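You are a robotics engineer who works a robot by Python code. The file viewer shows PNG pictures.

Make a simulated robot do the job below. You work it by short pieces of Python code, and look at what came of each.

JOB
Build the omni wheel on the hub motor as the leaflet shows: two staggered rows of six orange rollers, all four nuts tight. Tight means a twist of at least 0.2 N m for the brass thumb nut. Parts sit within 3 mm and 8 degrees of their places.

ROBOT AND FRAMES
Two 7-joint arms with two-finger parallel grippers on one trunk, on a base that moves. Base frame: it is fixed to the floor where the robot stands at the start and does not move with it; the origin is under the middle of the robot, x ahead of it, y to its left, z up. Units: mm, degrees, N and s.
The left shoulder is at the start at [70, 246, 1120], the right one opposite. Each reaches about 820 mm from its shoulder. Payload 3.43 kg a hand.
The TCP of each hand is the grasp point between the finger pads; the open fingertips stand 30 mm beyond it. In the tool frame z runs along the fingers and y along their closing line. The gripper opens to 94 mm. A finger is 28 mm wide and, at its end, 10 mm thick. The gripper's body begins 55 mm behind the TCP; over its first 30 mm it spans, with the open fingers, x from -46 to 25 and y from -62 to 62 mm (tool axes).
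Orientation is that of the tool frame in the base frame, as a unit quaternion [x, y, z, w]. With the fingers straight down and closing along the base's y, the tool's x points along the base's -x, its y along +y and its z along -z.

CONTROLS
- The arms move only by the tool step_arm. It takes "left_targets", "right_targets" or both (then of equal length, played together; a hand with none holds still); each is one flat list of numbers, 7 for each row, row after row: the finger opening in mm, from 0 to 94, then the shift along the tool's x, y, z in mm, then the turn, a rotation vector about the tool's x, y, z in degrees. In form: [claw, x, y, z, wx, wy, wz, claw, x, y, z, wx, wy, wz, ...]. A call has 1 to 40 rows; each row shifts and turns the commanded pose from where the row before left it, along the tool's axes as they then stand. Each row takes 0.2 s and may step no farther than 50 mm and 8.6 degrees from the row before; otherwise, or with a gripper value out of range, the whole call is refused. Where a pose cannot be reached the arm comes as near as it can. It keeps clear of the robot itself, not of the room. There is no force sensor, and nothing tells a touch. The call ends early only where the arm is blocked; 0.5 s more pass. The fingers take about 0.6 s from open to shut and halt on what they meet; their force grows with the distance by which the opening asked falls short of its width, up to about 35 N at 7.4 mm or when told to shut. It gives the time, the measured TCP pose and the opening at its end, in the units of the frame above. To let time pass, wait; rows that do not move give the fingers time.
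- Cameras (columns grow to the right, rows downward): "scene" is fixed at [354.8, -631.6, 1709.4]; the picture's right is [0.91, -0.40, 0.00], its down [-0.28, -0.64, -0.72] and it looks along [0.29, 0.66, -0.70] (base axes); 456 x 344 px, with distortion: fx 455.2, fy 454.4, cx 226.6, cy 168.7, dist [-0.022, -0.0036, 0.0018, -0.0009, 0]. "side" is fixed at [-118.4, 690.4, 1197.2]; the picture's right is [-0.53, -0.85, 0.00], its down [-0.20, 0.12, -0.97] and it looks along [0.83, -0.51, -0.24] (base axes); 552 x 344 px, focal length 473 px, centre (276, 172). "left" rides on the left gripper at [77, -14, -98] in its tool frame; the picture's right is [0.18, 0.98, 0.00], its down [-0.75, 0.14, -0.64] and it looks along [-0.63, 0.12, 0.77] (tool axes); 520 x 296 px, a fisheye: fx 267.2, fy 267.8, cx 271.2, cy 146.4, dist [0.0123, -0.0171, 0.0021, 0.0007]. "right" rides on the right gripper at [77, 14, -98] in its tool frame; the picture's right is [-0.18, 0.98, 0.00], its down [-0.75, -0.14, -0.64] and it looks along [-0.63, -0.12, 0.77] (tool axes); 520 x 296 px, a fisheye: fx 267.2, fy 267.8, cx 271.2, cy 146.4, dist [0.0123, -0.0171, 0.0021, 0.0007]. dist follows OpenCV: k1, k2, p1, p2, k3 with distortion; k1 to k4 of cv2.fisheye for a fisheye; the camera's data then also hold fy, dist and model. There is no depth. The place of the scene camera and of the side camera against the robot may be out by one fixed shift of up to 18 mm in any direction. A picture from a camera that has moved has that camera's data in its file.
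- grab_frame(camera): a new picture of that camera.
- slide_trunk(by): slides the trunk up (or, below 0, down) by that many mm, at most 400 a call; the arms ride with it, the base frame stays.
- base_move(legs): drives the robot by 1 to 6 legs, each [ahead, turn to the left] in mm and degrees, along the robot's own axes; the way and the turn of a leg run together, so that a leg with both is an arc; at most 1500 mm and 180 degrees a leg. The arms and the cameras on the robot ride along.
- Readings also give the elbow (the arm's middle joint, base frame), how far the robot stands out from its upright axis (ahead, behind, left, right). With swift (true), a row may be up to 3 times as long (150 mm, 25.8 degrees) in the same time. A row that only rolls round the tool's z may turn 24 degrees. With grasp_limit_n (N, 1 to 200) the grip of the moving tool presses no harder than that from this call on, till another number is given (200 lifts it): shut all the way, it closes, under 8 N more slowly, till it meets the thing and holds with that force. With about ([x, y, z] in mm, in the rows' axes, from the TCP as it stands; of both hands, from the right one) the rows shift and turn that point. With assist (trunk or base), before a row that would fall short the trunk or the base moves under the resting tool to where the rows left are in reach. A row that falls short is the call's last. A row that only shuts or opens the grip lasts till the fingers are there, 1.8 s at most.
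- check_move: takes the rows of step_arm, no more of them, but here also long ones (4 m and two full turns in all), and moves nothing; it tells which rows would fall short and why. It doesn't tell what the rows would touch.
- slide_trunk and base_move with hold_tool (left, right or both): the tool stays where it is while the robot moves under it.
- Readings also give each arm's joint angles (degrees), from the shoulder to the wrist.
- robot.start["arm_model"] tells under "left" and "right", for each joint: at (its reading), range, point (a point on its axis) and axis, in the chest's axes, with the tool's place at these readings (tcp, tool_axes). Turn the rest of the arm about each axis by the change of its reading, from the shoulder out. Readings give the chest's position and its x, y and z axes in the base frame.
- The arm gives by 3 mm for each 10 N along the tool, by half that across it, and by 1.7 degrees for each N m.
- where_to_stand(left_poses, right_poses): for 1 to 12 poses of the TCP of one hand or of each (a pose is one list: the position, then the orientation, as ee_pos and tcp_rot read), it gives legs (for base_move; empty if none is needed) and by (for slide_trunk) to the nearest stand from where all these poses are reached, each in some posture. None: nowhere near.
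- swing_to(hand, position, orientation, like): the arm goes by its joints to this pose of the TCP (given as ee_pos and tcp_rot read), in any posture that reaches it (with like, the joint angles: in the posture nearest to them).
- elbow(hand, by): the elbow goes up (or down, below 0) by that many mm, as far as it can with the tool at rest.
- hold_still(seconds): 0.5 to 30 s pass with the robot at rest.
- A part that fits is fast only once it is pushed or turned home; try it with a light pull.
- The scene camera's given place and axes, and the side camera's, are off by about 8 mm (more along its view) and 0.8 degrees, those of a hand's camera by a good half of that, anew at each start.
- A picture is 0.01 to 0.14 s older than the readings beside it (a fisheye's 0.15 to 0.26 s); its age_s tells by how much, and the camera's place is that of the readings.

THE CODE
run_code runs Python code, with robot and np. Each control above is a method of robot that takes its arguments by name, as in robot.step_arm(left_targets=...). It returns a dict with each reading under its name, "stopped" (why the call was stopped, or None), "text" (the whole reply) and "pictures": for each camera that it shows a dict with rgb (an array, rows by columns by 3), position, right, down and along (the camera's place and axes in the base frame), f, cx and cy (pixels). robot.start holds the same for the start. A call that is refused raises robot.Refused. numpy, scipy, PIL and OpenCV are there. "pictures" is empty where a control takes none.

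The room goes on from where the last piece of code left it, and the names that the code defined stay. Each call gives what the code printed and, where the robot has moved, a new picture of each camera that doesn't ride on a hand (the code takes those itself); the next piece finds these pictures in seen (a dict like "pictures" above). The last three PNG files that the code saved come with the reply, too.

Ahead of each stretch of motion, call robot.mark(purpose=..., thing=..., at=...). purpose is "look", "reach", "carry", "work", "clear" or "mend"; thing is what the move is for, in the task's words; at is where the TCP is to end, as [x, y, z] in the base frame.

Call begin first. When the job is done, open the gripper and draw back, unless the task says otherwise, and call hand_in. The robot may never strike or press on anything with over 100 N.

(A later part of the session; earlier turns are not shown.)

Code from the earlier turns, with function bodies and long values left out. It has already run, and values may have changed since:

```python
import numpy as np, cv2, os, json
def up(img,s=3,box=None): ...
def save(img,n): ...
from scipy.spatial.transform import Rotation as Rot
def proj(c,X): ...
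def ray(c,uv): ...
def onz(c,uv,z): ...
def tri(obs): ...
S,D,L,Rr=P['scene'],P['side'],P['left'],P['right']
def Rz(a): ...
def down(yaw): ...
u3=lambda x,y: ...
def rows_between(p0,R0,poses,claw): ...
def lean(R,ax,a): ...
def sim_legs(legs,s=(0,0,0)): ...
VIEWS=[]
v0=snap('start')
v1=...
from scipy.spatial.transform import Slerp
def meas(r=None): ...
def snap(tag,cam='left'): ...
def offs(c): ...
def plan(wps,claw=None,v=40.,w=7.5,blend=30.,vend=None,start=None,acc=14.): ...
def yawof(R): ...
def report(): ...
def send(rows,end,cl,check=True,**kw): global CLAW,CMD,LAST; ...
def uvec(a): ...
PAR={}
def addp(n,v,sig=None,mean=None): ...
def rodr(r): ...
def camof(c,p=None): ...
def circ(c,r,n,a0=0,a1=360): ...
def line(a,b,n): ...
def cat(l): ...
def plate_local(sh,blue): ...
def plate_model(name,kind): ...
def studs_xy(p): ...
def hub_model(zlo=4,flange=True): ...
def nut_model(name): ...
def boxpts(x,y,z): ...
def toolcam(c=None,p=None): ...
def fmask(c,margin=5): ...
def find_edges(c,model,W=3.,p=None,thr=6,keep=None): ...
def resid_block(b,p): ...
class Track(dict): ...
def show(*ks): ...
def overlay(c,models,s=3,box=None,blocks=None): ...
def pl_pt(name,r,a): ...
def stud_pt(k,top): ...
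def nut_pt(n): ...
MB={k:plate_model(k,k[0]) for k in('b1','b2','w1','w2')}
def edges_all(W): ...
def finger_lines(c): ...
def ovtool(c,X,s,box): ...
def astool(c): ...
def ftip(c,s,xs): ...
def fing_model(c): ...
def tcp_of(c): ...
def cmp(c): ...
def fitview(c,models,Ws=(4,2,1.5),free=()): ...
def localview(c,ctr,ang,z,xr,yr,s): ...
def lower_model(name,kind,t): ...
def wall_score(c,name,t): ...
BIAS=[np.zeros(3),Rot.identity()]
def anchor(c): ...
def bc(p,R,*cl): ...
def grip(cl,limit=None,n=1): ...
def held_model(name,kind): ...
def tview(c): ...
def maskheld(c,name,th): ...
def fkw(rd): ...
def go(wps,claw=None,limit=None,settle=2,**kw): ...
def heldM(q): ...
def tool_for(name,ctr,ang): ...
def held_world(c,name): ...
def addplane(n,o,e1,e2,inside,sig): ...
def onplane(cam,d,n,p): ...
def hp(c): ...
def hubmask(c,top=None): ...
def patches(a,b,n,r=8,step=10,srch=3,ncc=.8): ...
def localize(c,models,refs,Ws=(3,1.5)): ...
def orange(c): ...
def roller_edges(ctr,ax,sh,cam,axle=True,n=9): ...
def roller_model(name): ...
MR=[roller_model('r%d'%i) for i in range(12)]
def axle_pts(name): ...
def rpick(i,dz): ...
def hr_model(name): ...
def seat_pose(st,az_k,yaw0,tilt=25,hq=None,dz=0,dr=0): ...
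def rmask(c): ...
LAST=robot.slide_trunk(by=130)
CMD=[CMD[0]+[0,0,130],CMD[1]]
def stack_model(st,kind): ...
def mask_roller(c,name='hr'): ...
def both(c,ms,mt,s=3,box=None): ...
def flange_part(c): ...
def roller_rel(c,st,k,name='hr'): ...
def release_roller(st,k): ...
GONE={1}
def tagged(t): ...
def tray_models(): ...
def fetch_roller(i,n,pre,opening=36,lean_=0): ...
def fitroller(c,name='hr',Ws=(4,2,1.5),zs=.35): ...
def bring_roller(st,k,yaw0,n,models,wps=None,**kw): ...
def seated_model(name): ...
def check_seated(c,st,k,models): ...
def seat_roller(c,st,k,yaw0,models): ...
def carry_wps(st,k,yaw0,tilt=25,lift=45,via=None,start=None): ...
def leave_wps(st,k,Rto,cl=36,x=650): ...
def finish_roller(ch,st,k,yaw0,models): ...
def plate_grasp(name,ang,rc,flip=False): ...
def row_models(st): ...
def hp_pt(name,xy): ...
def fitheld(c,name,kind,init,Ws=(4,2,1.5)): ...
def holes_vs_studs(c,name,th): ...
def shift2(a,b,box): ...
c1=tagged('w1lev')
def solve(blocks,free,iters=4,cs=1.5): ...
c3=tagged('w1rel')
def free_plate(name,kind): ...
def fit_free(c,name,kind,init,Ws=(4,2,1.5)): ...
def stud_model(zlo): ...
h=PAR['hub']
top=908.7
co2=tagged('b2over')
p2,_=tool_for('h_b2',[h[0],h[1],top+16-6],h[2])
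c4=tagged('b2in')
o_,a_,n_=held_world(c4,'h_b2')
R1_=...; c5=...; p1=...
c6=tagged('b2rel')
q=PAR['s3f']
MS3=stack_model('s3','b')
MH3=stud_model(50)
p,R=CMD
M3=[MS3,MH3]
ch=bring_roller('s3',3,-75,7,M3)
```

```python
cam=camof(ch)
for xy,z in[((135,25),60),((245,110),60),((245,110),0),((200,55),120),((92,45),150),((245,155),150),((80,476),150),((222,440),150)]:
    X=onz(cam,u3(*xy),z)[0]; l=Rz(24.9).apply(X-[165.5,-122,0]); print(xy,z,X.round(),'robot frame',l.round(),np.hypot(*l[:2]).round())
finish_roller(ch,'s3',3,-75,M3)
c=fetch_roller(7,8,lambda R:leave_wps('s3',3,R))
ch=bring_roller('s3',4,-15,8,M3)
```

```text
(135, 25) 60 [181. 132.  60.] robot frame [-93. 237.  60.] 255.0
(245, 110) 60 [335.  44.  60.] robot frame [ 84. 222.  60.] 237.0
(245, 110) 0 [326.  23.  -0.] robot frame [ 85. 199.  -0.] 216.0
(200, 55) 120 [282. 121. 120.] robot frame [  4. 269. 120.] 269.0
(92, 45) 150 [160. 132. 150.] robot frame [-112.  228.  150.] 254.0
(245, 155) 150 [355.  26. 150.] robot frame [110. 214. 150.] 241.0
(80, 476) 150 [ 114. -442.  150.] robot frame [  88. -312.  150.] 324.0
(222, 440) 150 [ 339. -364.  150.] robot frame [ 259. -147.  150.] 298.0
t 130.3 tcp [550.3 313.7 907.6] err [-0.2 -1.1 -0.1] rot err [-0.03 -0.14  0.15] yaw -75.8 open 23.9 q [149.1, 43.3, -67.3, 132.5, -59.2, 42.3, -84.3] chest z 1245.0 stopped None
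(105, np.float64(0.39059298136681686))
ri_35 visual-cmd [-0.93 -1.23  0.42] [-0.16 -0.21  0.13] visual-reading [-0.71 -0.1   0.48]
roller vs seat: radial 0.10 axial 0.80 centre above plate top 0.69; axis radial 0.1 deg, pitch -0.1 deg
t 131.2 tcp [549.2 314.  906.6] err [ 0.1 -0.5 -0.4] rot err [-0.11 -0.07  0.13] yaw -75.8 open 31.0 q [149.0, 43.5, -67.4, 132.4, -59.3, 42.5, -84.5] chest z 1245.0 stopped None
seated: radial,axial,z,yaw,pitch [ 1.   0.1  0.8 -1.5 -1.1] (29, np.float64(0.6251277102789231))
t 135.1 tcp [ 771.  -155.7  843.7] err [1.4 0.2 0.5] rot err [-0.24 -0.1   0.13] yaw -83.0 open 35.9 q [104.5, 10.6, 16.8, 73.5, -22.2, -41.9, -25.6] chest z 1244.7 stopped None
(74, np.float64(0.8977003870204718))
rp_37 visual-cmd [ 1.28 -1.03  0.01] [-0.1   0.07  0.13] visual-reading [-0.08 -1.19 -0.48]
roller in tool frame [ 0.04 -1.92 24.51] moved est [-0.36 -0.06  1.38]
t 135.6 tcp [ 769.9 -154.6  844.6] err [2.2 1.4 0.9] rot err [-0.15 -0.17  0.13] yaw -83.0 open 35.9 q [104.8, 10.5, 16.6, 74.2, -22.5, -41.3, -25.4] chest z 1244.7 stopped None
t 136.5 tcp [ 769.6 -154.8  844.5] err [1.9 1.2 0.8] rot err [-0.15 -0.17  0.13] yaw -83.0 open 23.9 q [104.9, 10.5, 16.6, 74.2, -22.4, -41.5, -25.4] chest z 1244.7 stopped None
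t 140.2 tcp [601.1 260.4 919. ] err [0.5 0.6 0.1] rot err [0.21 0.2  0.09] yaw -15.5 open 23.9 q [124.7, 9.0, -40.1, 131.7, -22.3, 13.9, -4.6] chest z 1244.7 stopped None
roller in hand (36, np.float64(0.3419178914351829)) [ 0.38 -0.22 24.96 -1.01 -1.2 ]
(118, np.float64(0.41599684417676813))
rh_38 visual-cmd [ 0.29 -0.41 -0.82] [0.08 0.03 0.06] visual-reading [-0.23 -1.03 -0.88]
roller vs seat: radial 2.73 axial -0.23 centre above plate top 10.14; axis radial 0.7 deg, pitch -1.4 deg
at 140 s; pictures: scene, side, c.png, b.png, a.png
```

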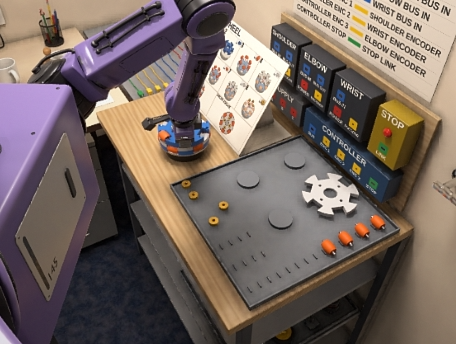

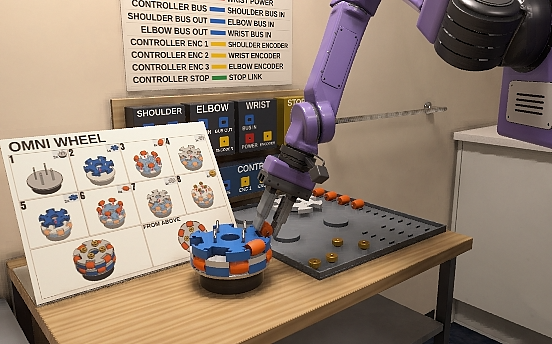

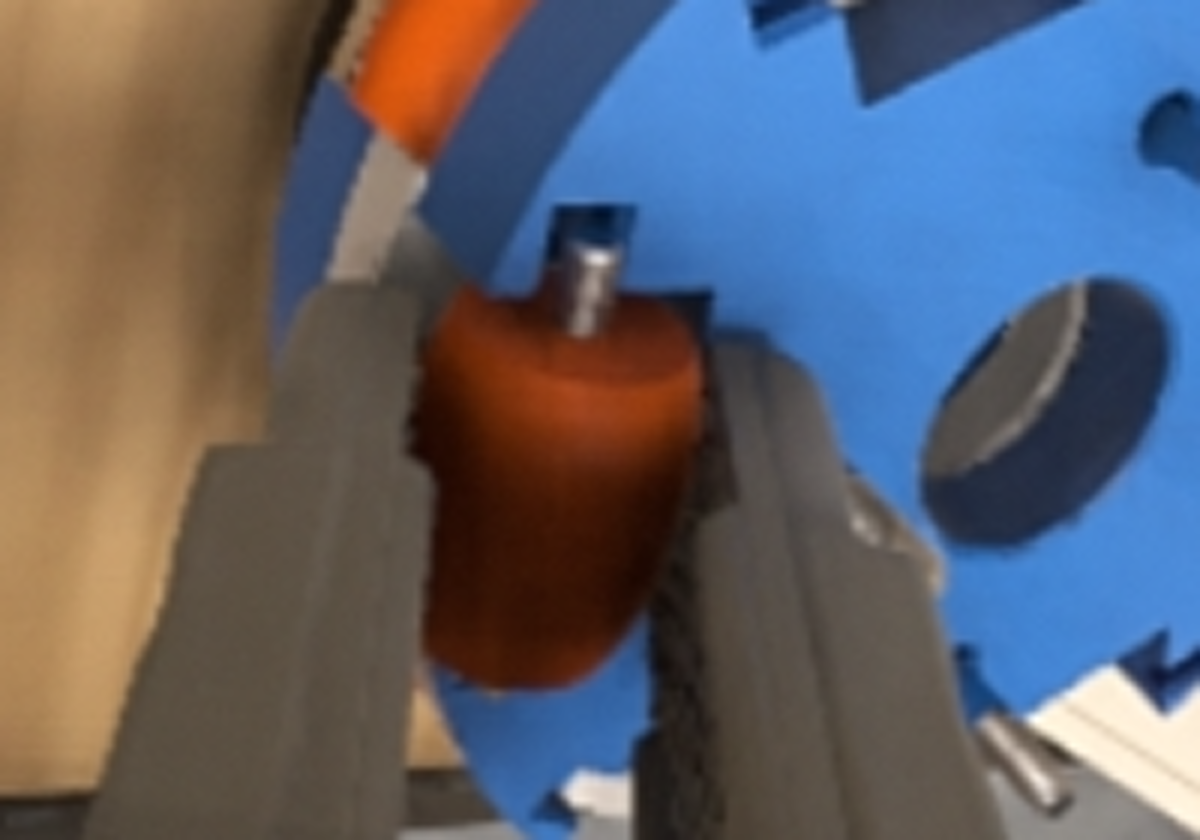

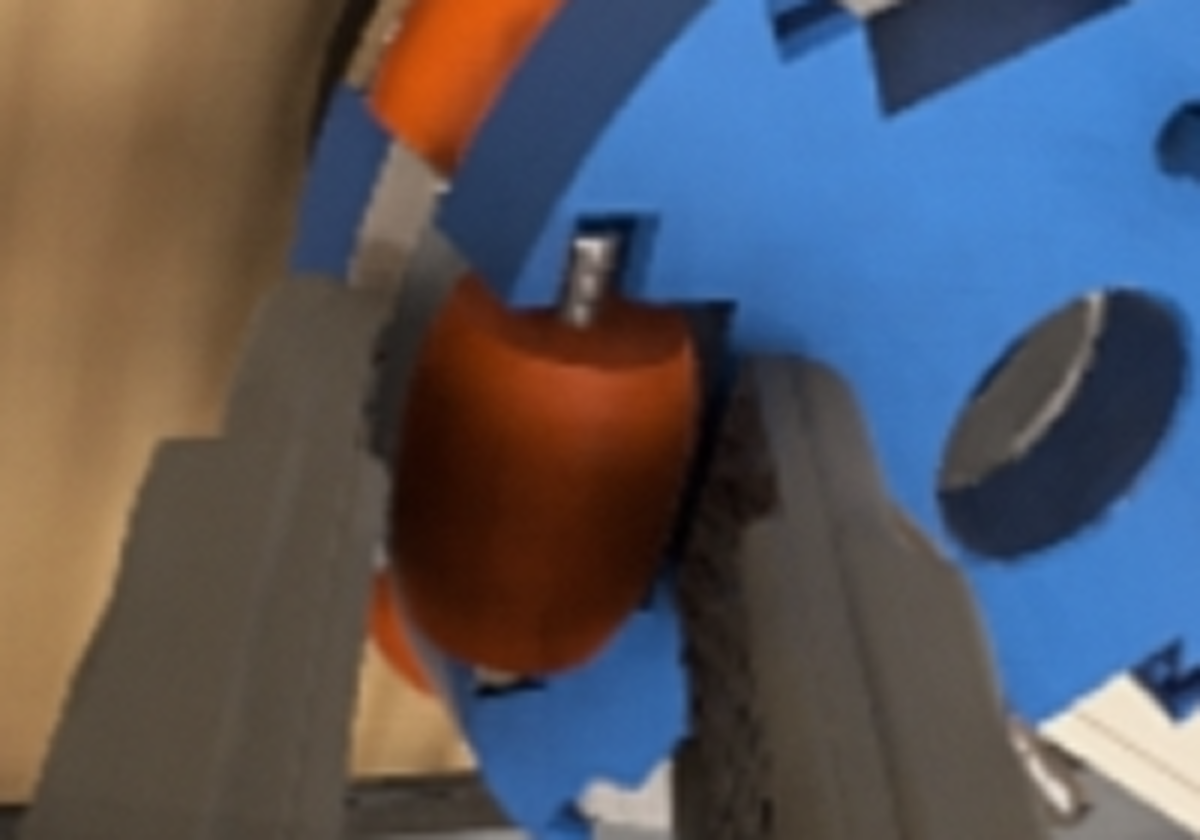

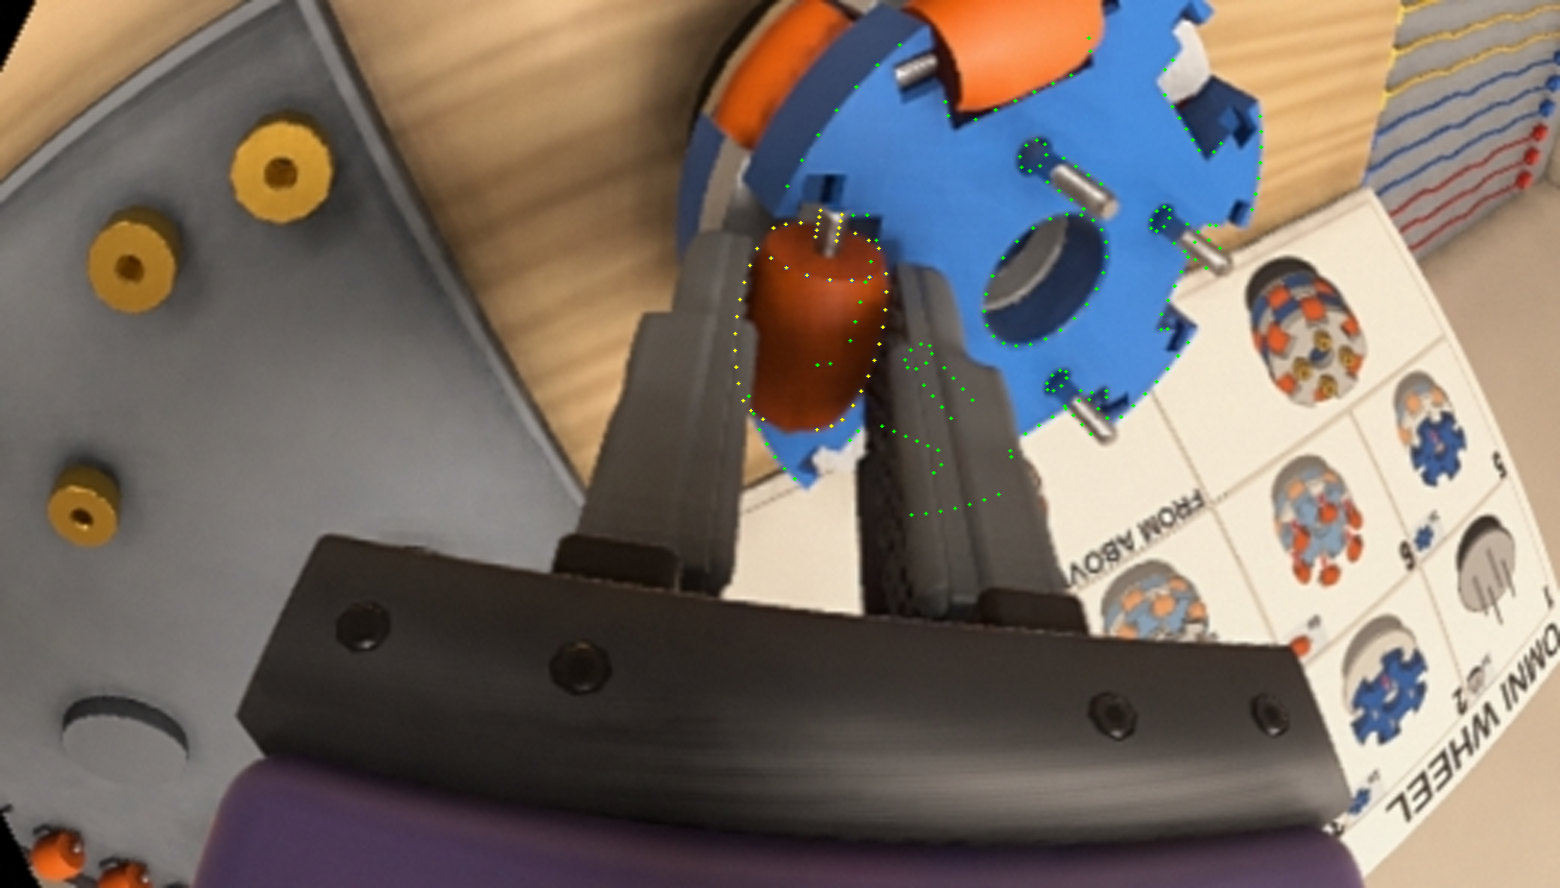

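```python
finish_roller(ch,'s3',4,-15,M3)
def fetch_roller(i,n,pre,opening=36,lean_=0,bias=(.4,-1.2,.3),off=0,side=0):
    pr,Rp=rpick(i,0); C=pr+Rp.apply([0,0,25]); want=np.array([off,0,25.])
    Rp=lean(lean(Rp,'x',-lean_),'y',side); pr=C-Rp.apply(want)
    BIAS[0]=np.array(bias); BIAS[1]=Rot.identity()
    robot.mark(purpose='reach',thing='roller %d'%n,at=list(pr))
    go(pre(Rp)+[bc(pr-Rp.apply([0,0,55]),Rp,opening),bc(pr,Rp,opening)],v=45,vend=4,blend=20,acc=12,settle=1)
    c=tagged('rp'); c['mask']=rmask(c)&fmask(c); mm=fmask(c); X=proj(toolcam(),boxpts([-20,20],[-14,14],[12,38])).round().astype(np.int32); cv2.fillConvexPoly(mm,cv2.convexHull(X),0); c['mask']=mm|rmask(c)
    B,s=fitview(c,tray_models(),Ws=(4,2,1.5)); print(s); cmp(c)
    p,R=tcp_of(c); q=PAR['r%d'%i]; loc=R.inv().apply([q[0],q[1],PAR['z_r'][0]]-p); print('roller in tool frame',loc.round(2))
    if abs(loc[1])>2.5 or abs(loc[0]-off)>3 or abs(loc[2]-25)>1.7:
        d=R.apply(loc-want); go([(CMD[0]+d,CMD[1])],v=4,settle=0); loc=want
    grip(21); GONE.add(i); assert 22.5<LAST['left_opening']<27, LAST['left_opening']
    addp('hr',[loc[0],0,loc[2],0,0]); return c
c=fetch_roller(8,9,lambda R:leave_wps('s3',4,R,x=680))
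ch=bring_roller('s3',2,44,9,M3)
```

```text
t 141.3 tcp [603.6 262.4 907.8] err [1.8 0.1 0.1] rot err [-0.19 -0.    0.19] yaw -16.1 open 23.9 q [122.9, 10.4, -39.4, 130.0, -22.6, 14.0, -4.9] chest z 1244.7 stopped None
(121, np.float64(0.4544815303849171))
ri_39 visual-cmd [ 0.32 -0.89  0.8 ] [-0.34 -0.06  0.03] visual-reading [-1.52 -0.98  0.72]
roller vs seat: radial 0.61 axial 0.24 centre above plate top 0.47; axis radial -0.0 deg, pitch -0.2 deg
t 142.1 tcp [602.  260.3 906.9] err [ 0.6 -0.6 -0.2] rot err [-0.21 -0.11  0.17] yaw -16.0 open 31.2 q [122.6, 10.2, -39.2, 130.0, -22.4, 14.2, -4.8] chest z 1244.7 stopped None
seated: radial,axial,z,yaw,pitch [ 1.3 -0.5  1.6 -0.8 -0.9] (29, np.float64(0.593364078537568))
t 145.9 tcp [ 820.9 -149.   842. ] err [ 0.4  0.6 -1.4] rot err [0.08 0.09 0.08] yaw -83.2 open 36.1 q [97.0, 12.2, 20.6, 57.0, -18.0, -52.5, -30.2] chest z 1244.8 stopped None
(128, np.float64(0.4861934340057165))
rp_41 visual-cmd [ 0.74 -2.05  2.18] [-0.08  0.01  0.19] visual-reading [ 0.34 -2.63  3.59]
roller in tool frame [ 0.92 -0.22 26.88]
t 146.5 tcp [ 821.6 -150.2  841.3] err [ 1.4 -1.5 -0.2] rot err [ 0.09 -0.08  0.16] yaw -83.1 open 36.1 q [96.9, 12.3, 20.4, 57.3, -18.2, -51.9, -30.4] chest z 1244.7 stopped None
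t 147.4 tcp [ 820.3 -149.8  840.6] err [ 0.1 -1.1 -0.9] rot err [ 0.09 -0.08  0.16] yaw -83.1 open 24.0 q [96.9, 12.3, 20.4, 57.3, -18.1, -52.0, -30.3] chest z 1244.7 stopped None
t 152.6 tcp [566.5 390.8 920. ] err [-0.4  1.   1.1] rot err [-0.28  0.16  0.07] yaw 44.7 open 24.0 q [151.8, 53.3, -78.0, 101.2, 77.0, -58.9, -50.5] chest z 1244.7 stopped None
roller in hand (30, np.float64(0.42488741478224734)) [-0.13  0.01 24.59 -0.9  -2.16]
(112, np.float64(0.28894770604658654))
rh_42 visual-cmd [-0.97  0.37  0.54] [-0.18  0.3  -0.04] visual-reading [-0.62 -0.61 -0.52]
roller vs seat: radial 4.73 axial -0.12 centre above plate top 11.89; axis radial -2.3 deg, pitch 0.4 deg
at 153 s; pictures: scene, side, c.png, b.png, a.png
```

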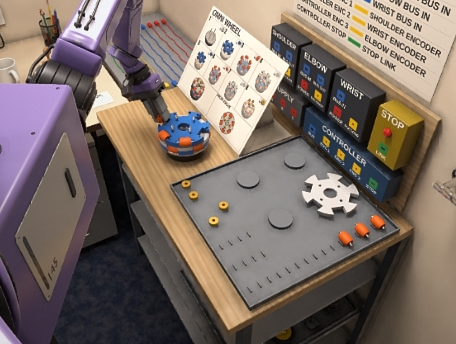

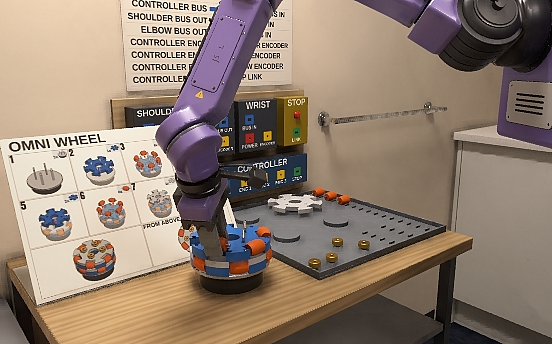

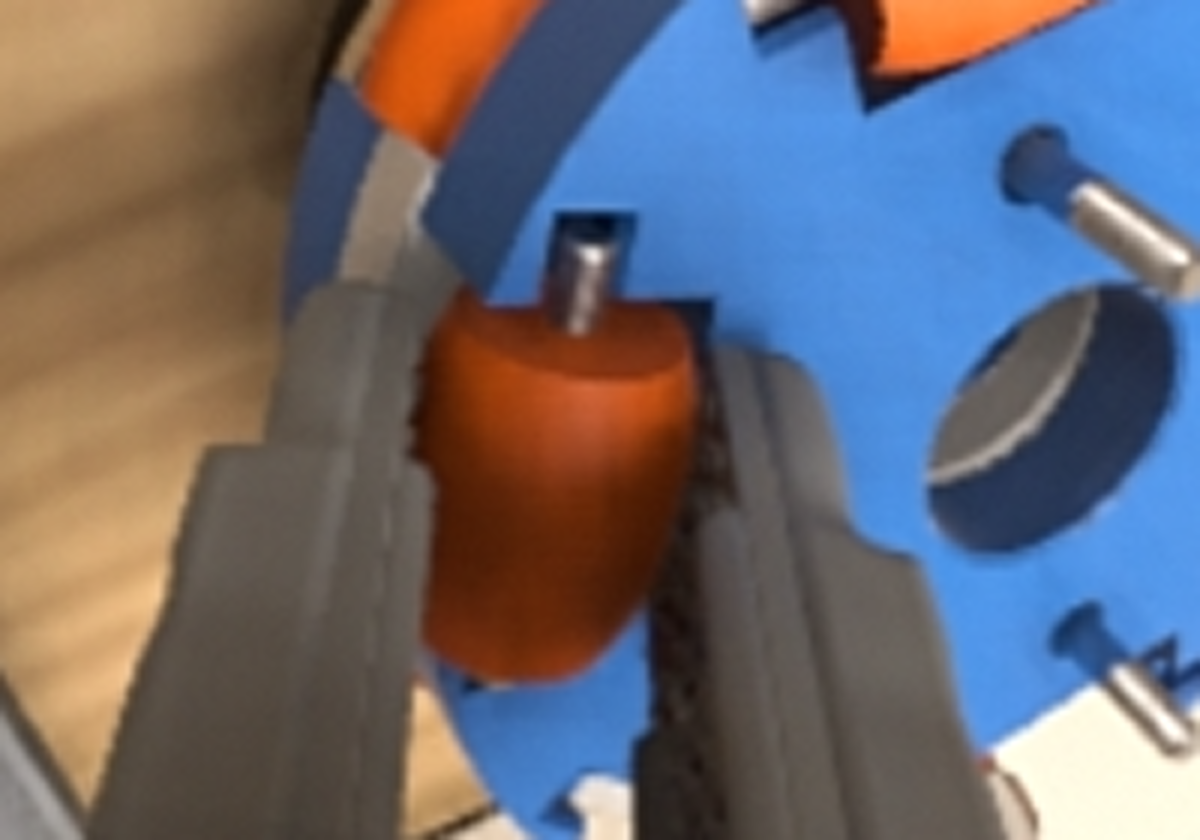

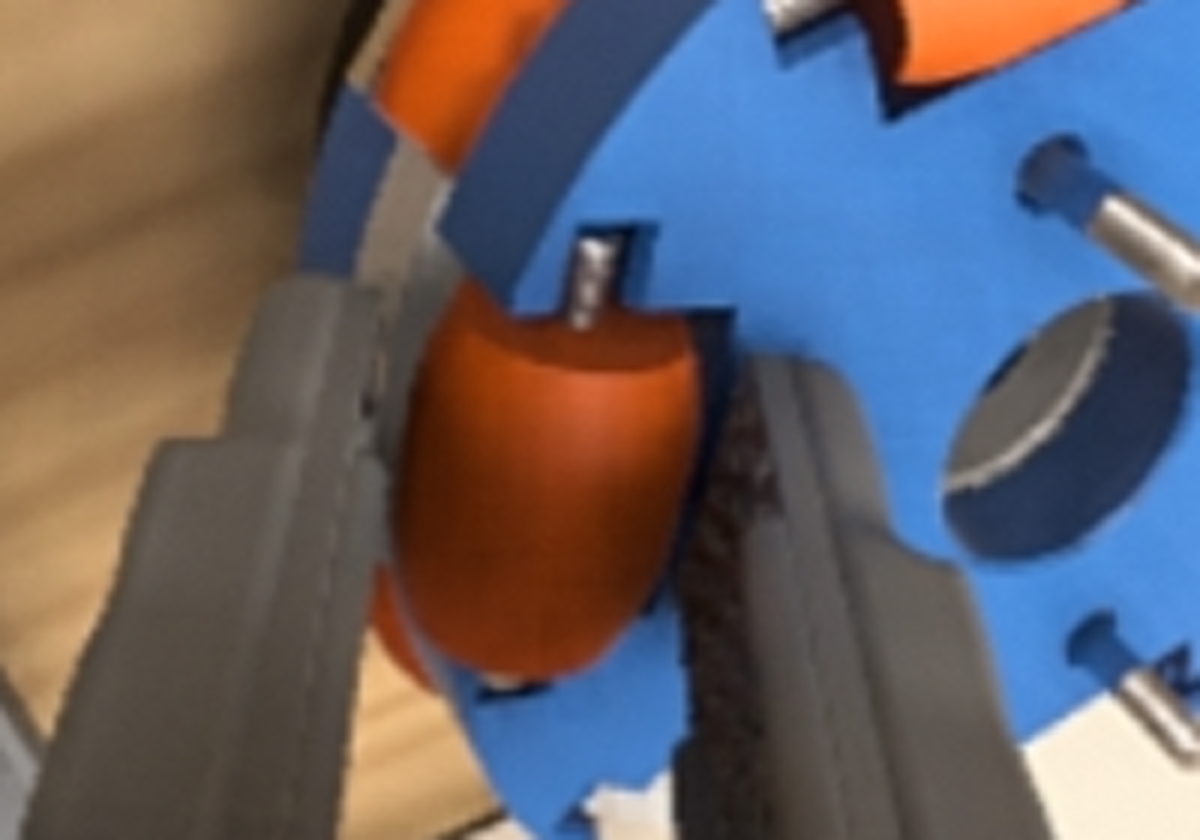

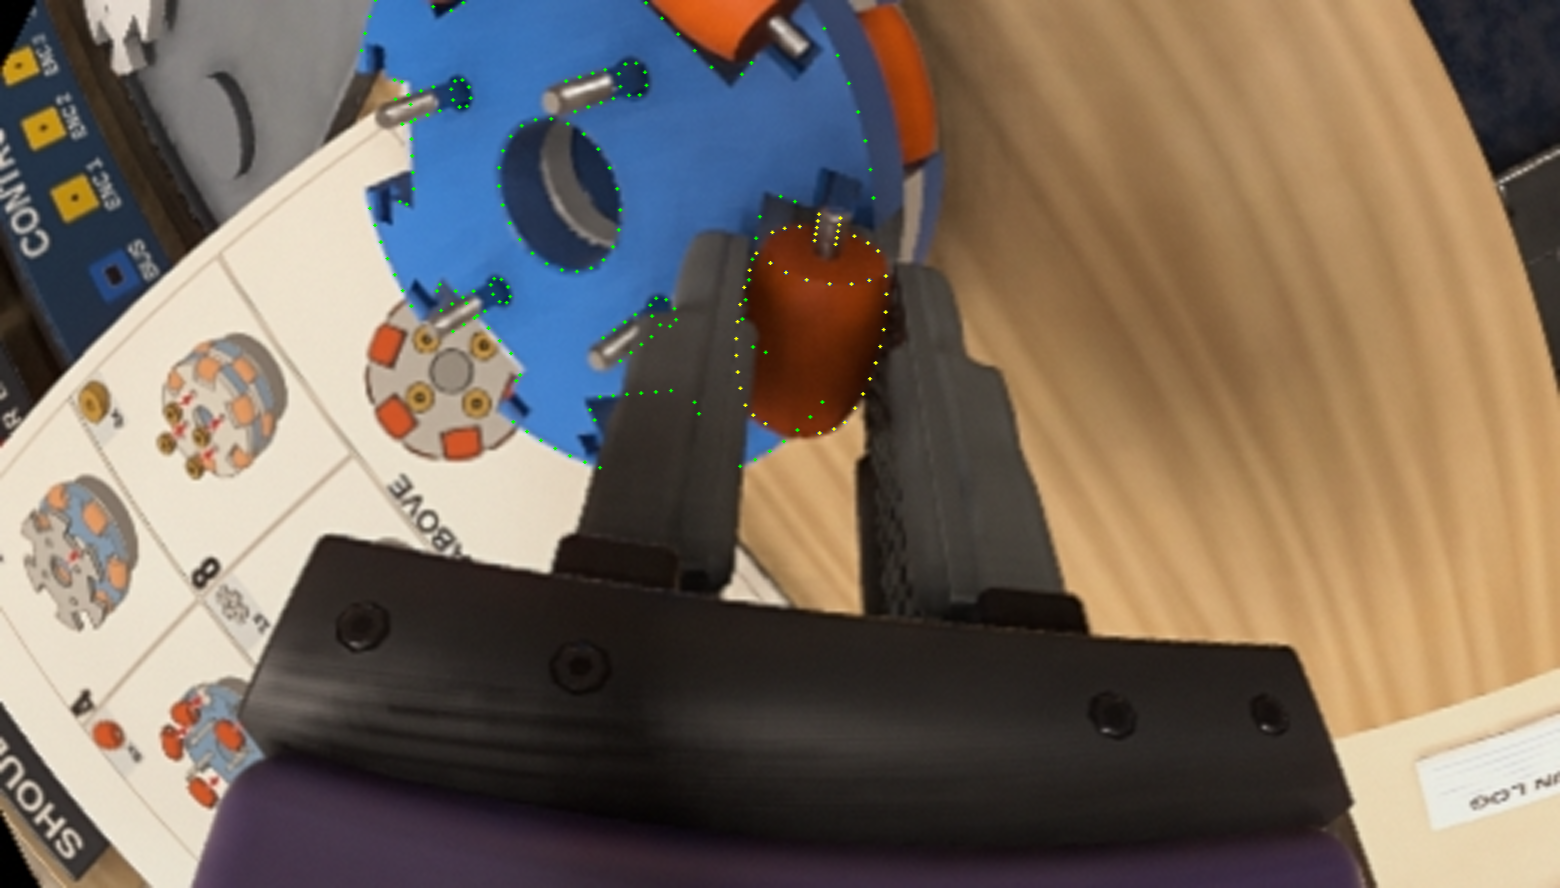

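```python
fitroller(ch,zs=1.0); roller_rel(ch,'s3',2)
finish_roller(ch,'s3',2,44,M3)
def turned(dh,poses):
    b=np.array([165.5,-122,0]); return [(Rz(-dh).apply(np.array(p,float)-b)+b,Rz(-dh)*R) for p,R in poses]
def rp(i,l,dz=0,off=0):
    pr,Rp=rpick(i,0); C=pr+Rp.apply([0,0,25]); Rp=lean(Rp,'x',-l); return C-Rp.apply([off,0,25+dz]),Rp
p,R=CMD
for dh in(-8,-12,-15):
    for nm,ps in dict(r9=[rp(9,0,55),rp(9,0)],r10=[rp(10,0,55),rp(10,0)],r10l=[rp(10,10,55),rp(10,10)],r11=[rp(11,15,55,7),rp(11,15,0,7)],
       s1=[seat_pose('s3',1,-15,dz=50),seat_pose('s3',1,-15)],s0=[seat_pose('s3',0,-75,dz=50),seat_pose('s3',0,-75)],s5=[seat_pose('s3',5,-135,dz=50),seat_pose('s3',5,-135)],
       hub=[([591,364,950],down(44.5)),([591,364,915],down(44.5))]).items():
        r_=robot.check_move(left_targets=rows_between(p,R,[(p+[0,0,50],R)]+turned(dh,[([700,180,960],down(-20))]+ps),36))
        if 'every row' not in r_['text']: print(dh,nm,r_['text'][:160])
```

```text
roller in hand (31, np.float64(0.34432492127672304)) [ 0.56 -0.14 23.24 -0.97 -2.1 ]
roller vs seat: radial 5.16 axial 0.56 centre above plate top 13.18; axis radial -2.3 deg, pitch 0.3 deg
t 153.9 tcp [570.  385.4 908.1] err [-0.9 -1.2  1.9] rot err [-0.28  0.33 -0.06] yaw 43.2 open 24.0 q [151.2, 55.0, -76.2, 100.3, 76.3, -57.1, -52.2] chest z 1244.8 stopped None
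(118, np.float64(0.35603729965615394))
ri_43 visual-cmd [-1.62 -0.95  1.06] [-0.03  0.44 -0.  ] visual-reading [-0.68  0.28 -0.81]
roller vs seat: radial -0.41 axial 1.38 centre above plate top 0.97; axis radial -0.0 deg, pitch -0.0 deg
t 154.7 tcp [570.5 385.7 905.7] err [ 0.5 -2.   0.2] rot err [-0.33  0.16 -0.15] yaw 43.0 open 31.2 q [151.3, 55.4, -76.2, 100.0, 76.3, -57.4, -52.2] chest z 1245.8 stopped None
seated: radial,axial,z,yaw,pitch [0.4 2.  1.4 1.  2.1] (28, np.float64(0.6442013504561347))
-8 r10 left hand would fall short: row 4 (row 4: the arm is stretched; short by 7.0 mm and 0.0 degrees; the last pose is in reach with the trunk moved by -50.0 mm; wit
-8 r11 left hand would fall short: row 4 (row 4: the arm is stretched; short by 10.0 mm and 0.0 degrees; the last pose is in reach with the trunk moved by -50.0 mm; wi
at 155 s; pictures: scene, side, c.png, b.png
```

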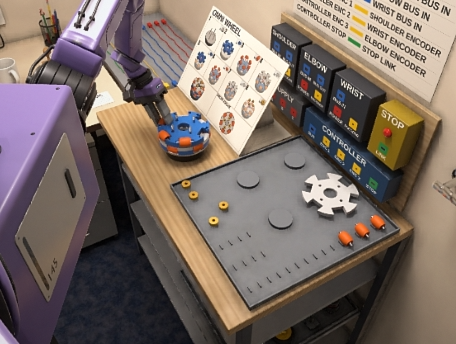

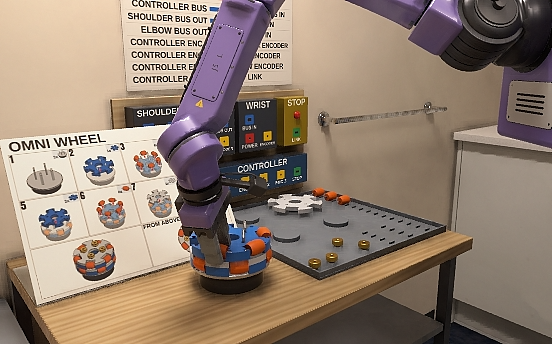

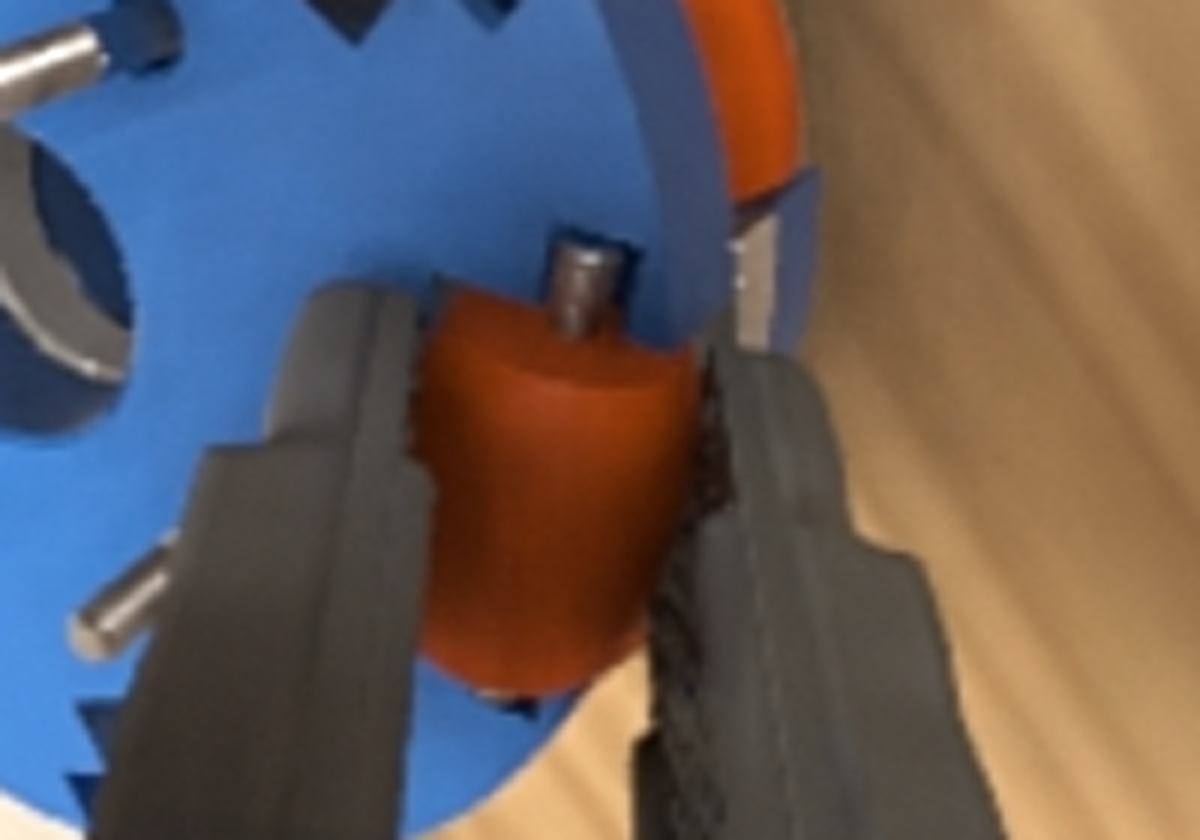

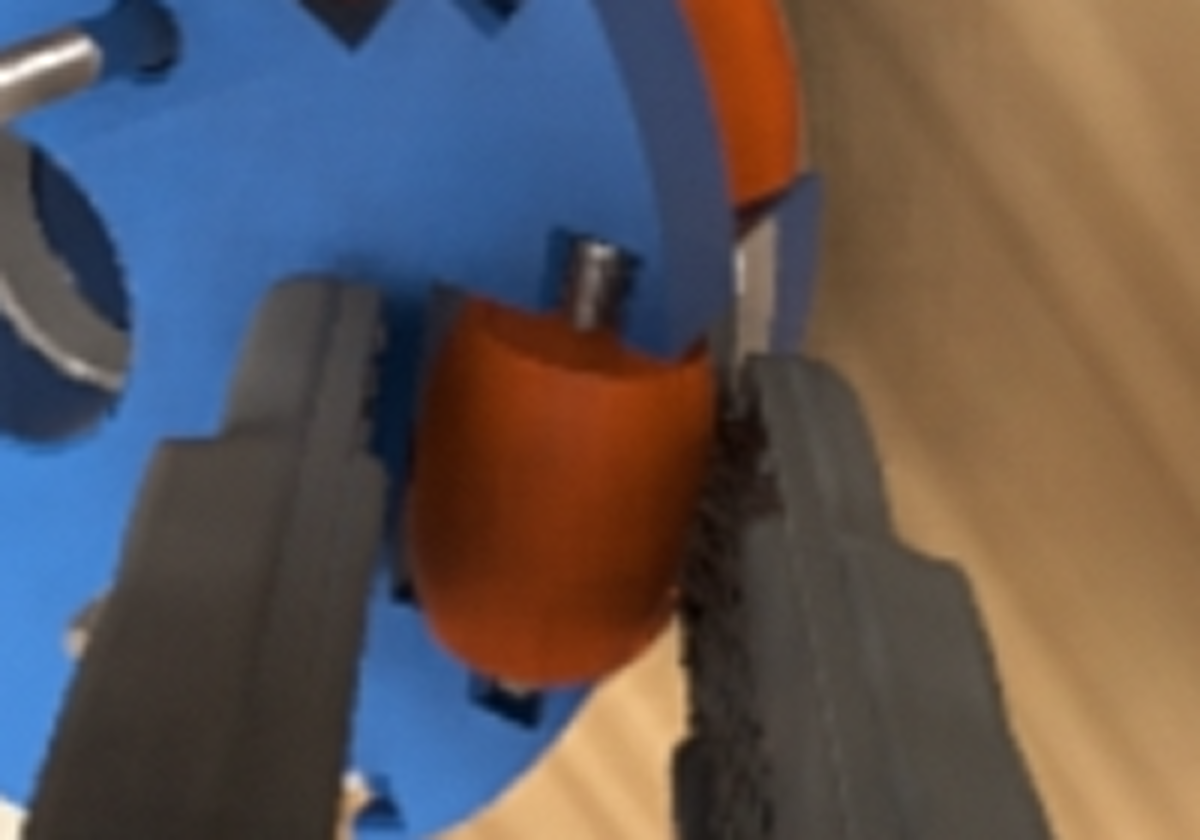

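```python
p,R=CMD; back=p-R.apply([0,0,26]); Rl=Slerp([0,1],Rot.concatenate([R,down(30)]))(.4)
go([(back,R,31),(np.r_[back[:2]+[8,-8],962],Rl,36)],v=30,blend=12,settle=0,vend=14)
robot.mark(purpose='reach',thing='roller 10',at=list(rpick(9,0)[0]))
def base(legs):
    global LAST,CMD
    p0,R0=meas(); d=R0.inv()*CMD[1]
    LAST=robot.base_move(legs=legs); print(LAST['stopped'],LAST['robot x, y, heading'],LAST['chest position'])
    p,R=meas(); A=np.array(LAST['chest axes']).T; pf,Rf=fkw(LAST)
    CMD=[.5*(p+pf),R*d]; report()
base([[0,-14]])
p,R=CMD
c=fetch_roller(9,10,lambda Rp:[([740,130,955],down(-30),36)],bias=(0,0,0))
ch=bring_roller('s3',1,-15,10,M3)
```

```text
t 156.3 tcp [568.8 387.4 961.1] err [-1.5 -0.2 -0.9] rot err [-0.04  0.21 -0.02] yaw 37.7 open 36.1 q [147.2, 41.1, -76.3, 107.3, 71.3, -55.1, -49.6] chest z 1246.7 stopped None
None [167.2, -121.8, -38.5] [166.0, -122.5, 1245.1]
t 157.7 tcp [680.7 275.4 961.4] err [1.4 0.2 0.2] rot err [ 0.01  0.21 -0.02] yaw 24.1 open 36.1 q [147.2, 41.1, -76.3, 107.4, 71.2, -55.0, -49.5] chest z 1245.1 stopped None
t 162.1 tcp [ 872.7 -144.3  843.9] err [ 0.3 -0.1  0.2] rot err [ 0.31  0.18 -0.04] yaw -83.2 open 36.1 q [98.8, 6.5, -23.6, 61.7, 46.7, -50.2, -67.5] chest z 1244.7 stopped None
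(94, np.float64(0.5752870337629167))
rp_45 visual-cmd [-0.71 -1.65  2.51] [0.17 0.07 0.01] visual-reading [-1.   -1.51  2.32]
roller in tool frame [ 1.47  0.93 27.51]
t 162.6 tcp [ 871.9 -142.5  840. ] err [-1.3  0.1 -1.2] rot err [ 0.31  0.18 -0.04] yaw -83.2 open 36.1 q [98.2, 6.9, -23.5, 61.2, 46.7, -50.1, -67.6] chest z 1244.7 stopped None
t 163.5 tcp [ 871.9 -142.5  840.3] err [-1.3  0.1 -0.9] rot err [0.23 0.26 0.05] yaw -83.1 open 28.6 q [98.2, 6.9, -23.5, 61.1, 46.7, -50.2, -67.5] chest z 1244.7 stopped None
Traceback (most recent call last):
  File "code60", line 13, in <module>
    c=fetch_roller(9,10,lambda Rp:[([740,130,955],down(-30),36)],bias=(0,0,0))
  File "code58", line 14, in fetch_roller
    grip(21); GONE.add(i); assert 22.5<LAST['left_opening']<27, LAST['left_opening']
                                  ^^^^^^^^^^^^^^^^^^^^^^^^^^^^
AssertionError: 28.6
at 163 s; pictures: scene, side
```

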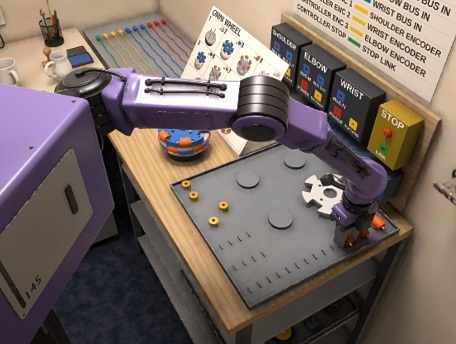

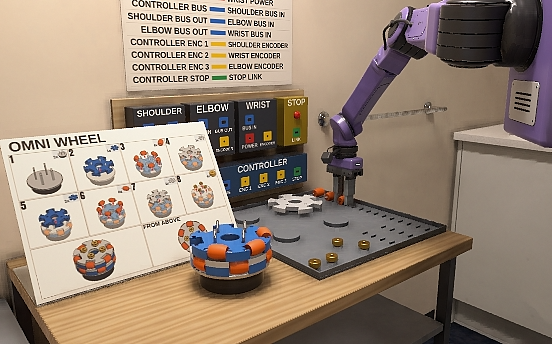

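```python
LAST=robot.hold_still(seconds=0.5); report()
cx_=tagged('r10grip'); addp('hr',[0,0,24,0,0]); fitroller(cx_,zs=2.)
cprev=[v for v in VIEWS if v['tag']=='rp_45'][0]
save(overlay(cprev,[MR[9],MR[10],MR[11]]),'b.png')
save(both(cx_,[MR[10],MR[11]],[hr_model('hr')]),'a.png')
```

```text
t 164.0 tcp [ 871.9 -142.5  840.3] err [-1.3  0.1 -0.9] rot err [0.23 0.26 0.05] yaw -83.1 open 28.6 q [98.2, 6.9, -23.5, 61.1, 46.7, -50.2, -67.4] chest z 1244.7 stopped None
roller in hand (41, np.float64(0.5954737700703665)) [-0.6  -0.3  21.52 -2.01 -1.23]
at 164 s; pictures: scene, side, b.png, a.png
```

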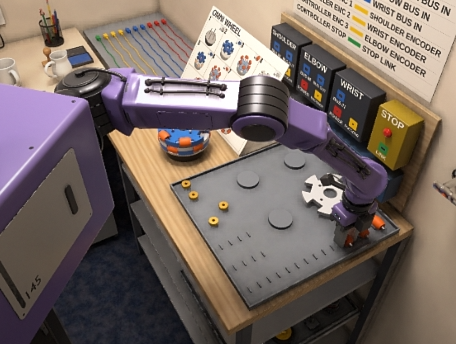

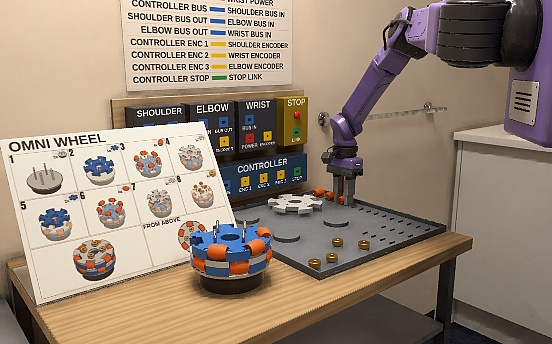

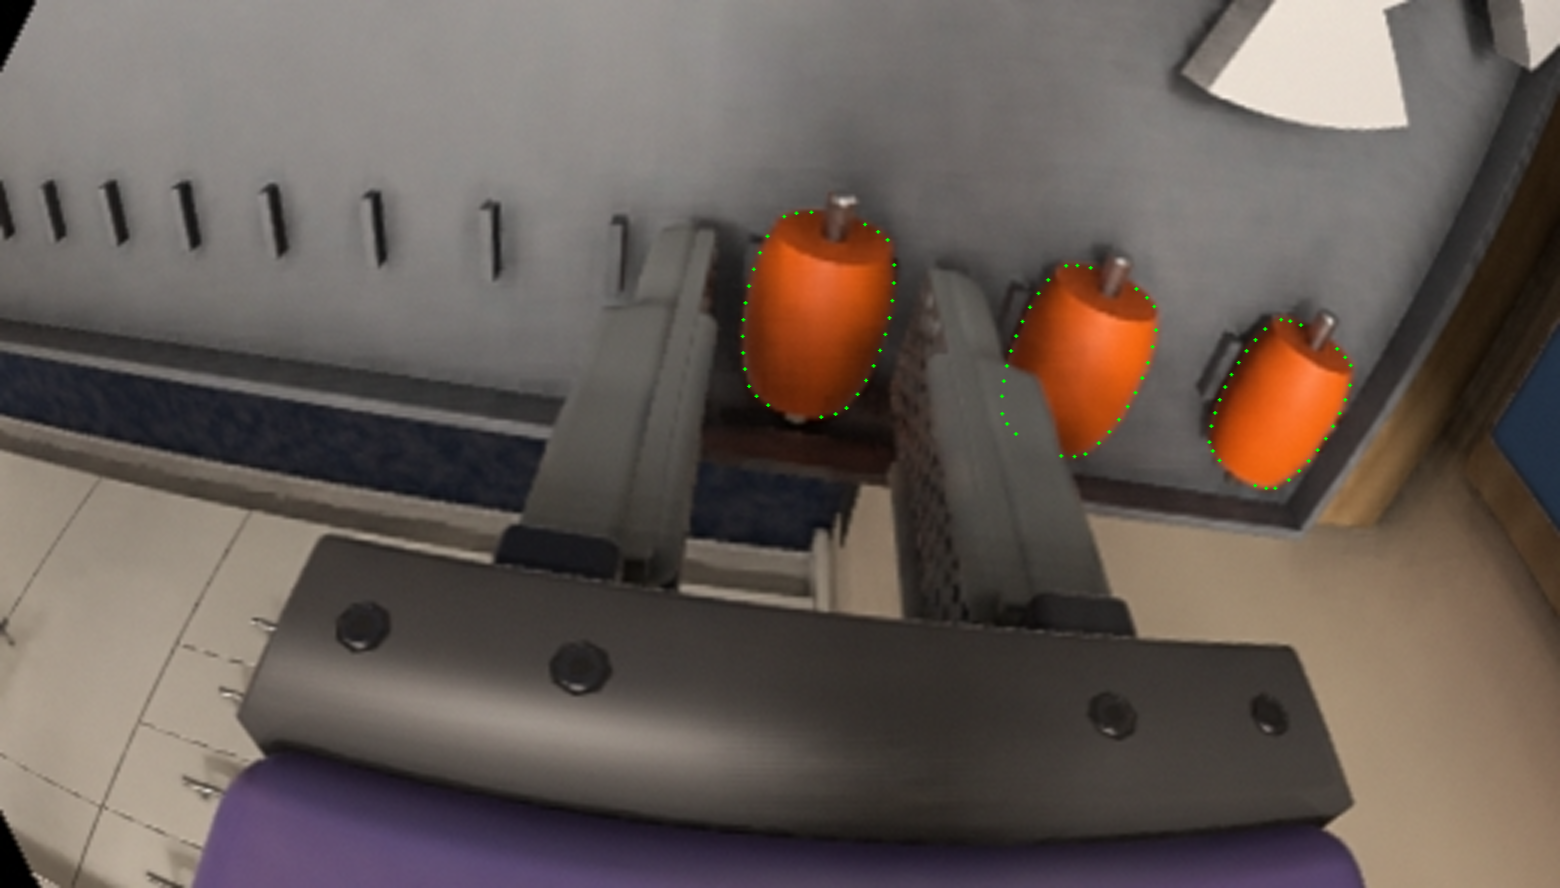

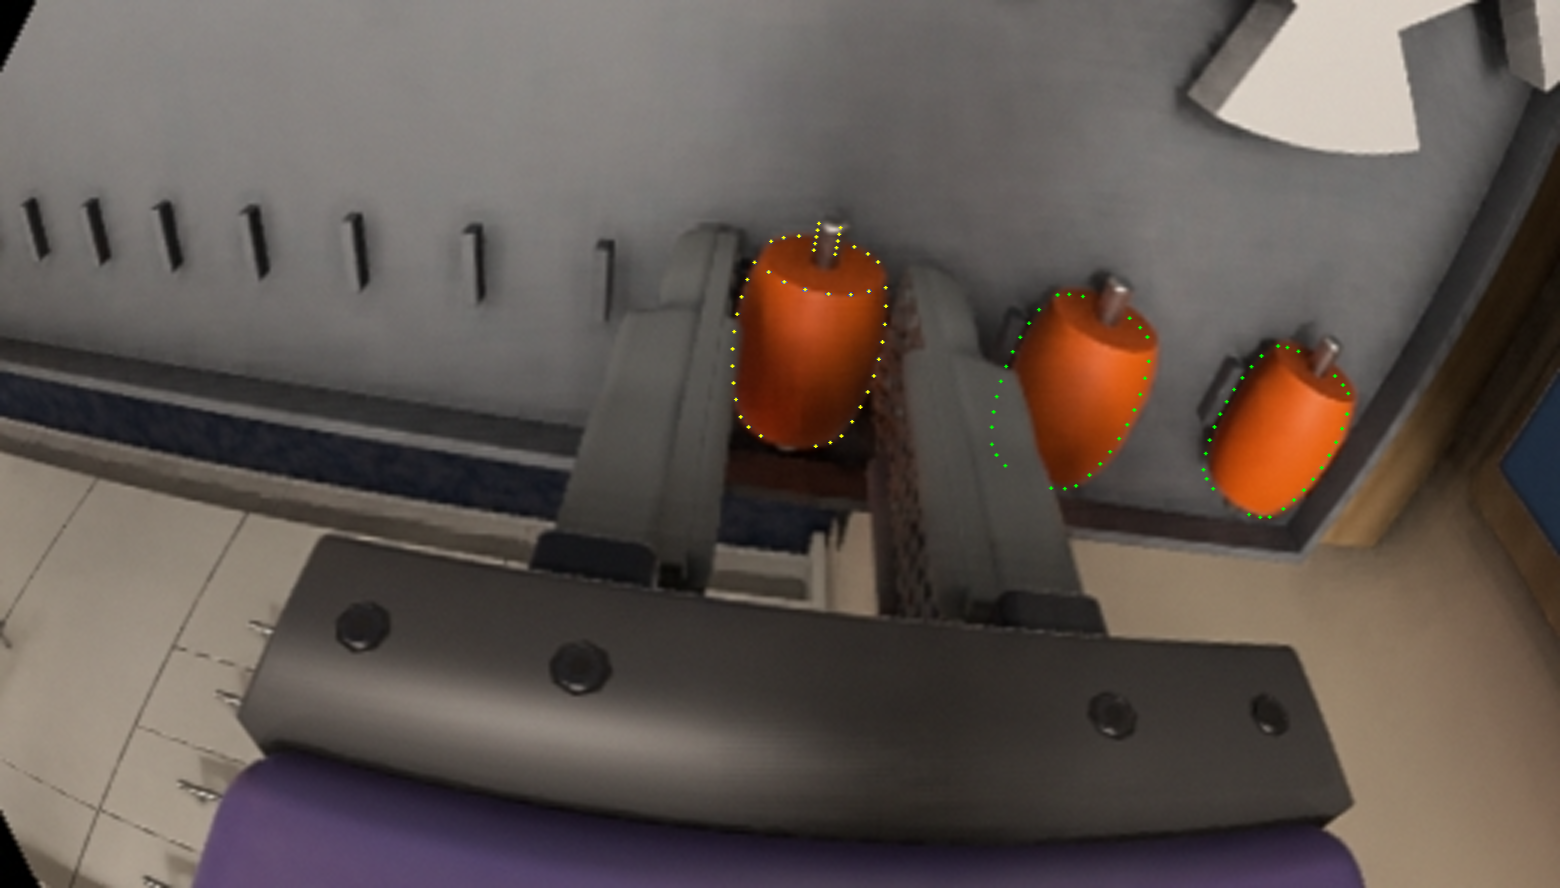

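```python
robot.mark(purpose='mend',thing='roller 10',at=list(CMD[0]+[0,0,3.6]))
grip(33); go([(CMD[0]+[0,0,3.6],CMD[1])],v=4,settle=1); grip(21); GONE.add(9)
cx2=tagged('r10grip'); addp('hr',[0,0,25,0,0]); fitroller(cx2,zs=1.5)
B,s=fitview(cx_,[MR[10],MR[11],MB['w2']],Ws=(4,2,1.5)); print(s); cmp(cx_)
B,s=fitview(cx2,[MR[10],MR[11],MB['w2']],Ws=(4,2,1.5)); print(s); cmp(cx2)
p,R=tcp_of(cx2); q=PAR['r9']; print(R.inv().apply([q[0],q[1],PAR['z_r'][0]]-p))
def uvz(X): return np.array([X@uvec(7),X@uvec(97),X[2]]).round(1)
cam=camof(cx_)
print('ctrl lower right corner',uvz(onplane(cam,ray(cam,u3(1500,465)),'ctrl',PAR)[0]), uvz(tri([(cam,u3(1500,465)),(camof(v1),u3(935,510)),(camof(S),u3(1146,608))])[0]))
print('stop box corner',uvz(tri([(camof(S),u3(1180,510)),(camof(D),u3(922,429))])[0]),'r11',uvz(np.r_[PAR['r11'][:2],818.7]))
save(up(cx_['rgb'],10,(60,55,220,115)),'a.png'); save(up(cx_['rgb'],10,(380,90,520,200)),'b.png')
```

```text
t 164.5 tcp [ 872.1 -142.7  840.1] err [-1.1 -0.1 -1.1] rot err [0.23 0.26 0.05] yaw -83.1 open 32.9 q [98.2, 6.9, -23.5, 61.0, 46.7, -50.3, -67.4] chest z 1244.7 stopped None
t 165.4 tcp [ 872.  -142.2  844.2] err [-1.2  0.4 -0.6] rot err [0.23 0.26 0.05] yaw -83.1 open 32.9 q [99.0, 6.8, -23.6, 61.9, 46.5, -50.2, -67.5] chest z 1244.7 stopped None
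t 166.1 tcp [ 872.  -142.5  843.9] err [-1.2  0.1 -0.9] rot err [0.23 0.26 0.05] yaw -83.1 open 24.3 q [98.9, 6.8, -23.6, 61.8, 46.5, -50.2, -67.5] chest z 1244.7 stopped None
roller in hand (33, np.float64(0.5149202512215498)) [-0.62 -0.14 24.99 -1.8  -1.09]
(68, np.float64(0.43406407716836853))
r10grip_46 visual-cmd [-0.99 -0.59 -0.62] [0.04 0.11 0.13] visual-reading [ 0.27 -0.68  0.28]
(66, np.float64(0.4261525785353643))
r10grip_47 visual-cmd [-1.44 -0.81 -0.93] [-0.02  0.12  0.06] visual-reading [-0.28 -0.89 -0.03]
[-0.8432001   0.65672084 25.16375746]
ctrl lower right corner [ 974.  -222.5  855.8] [ 979.7 -223.8  852.6]
stop box corner [ 977.1 -224.5  967. ] r11 [ 952.3 -249.6  818.7]
at 166 s; pictures: scene, side, a.png, b.png
```

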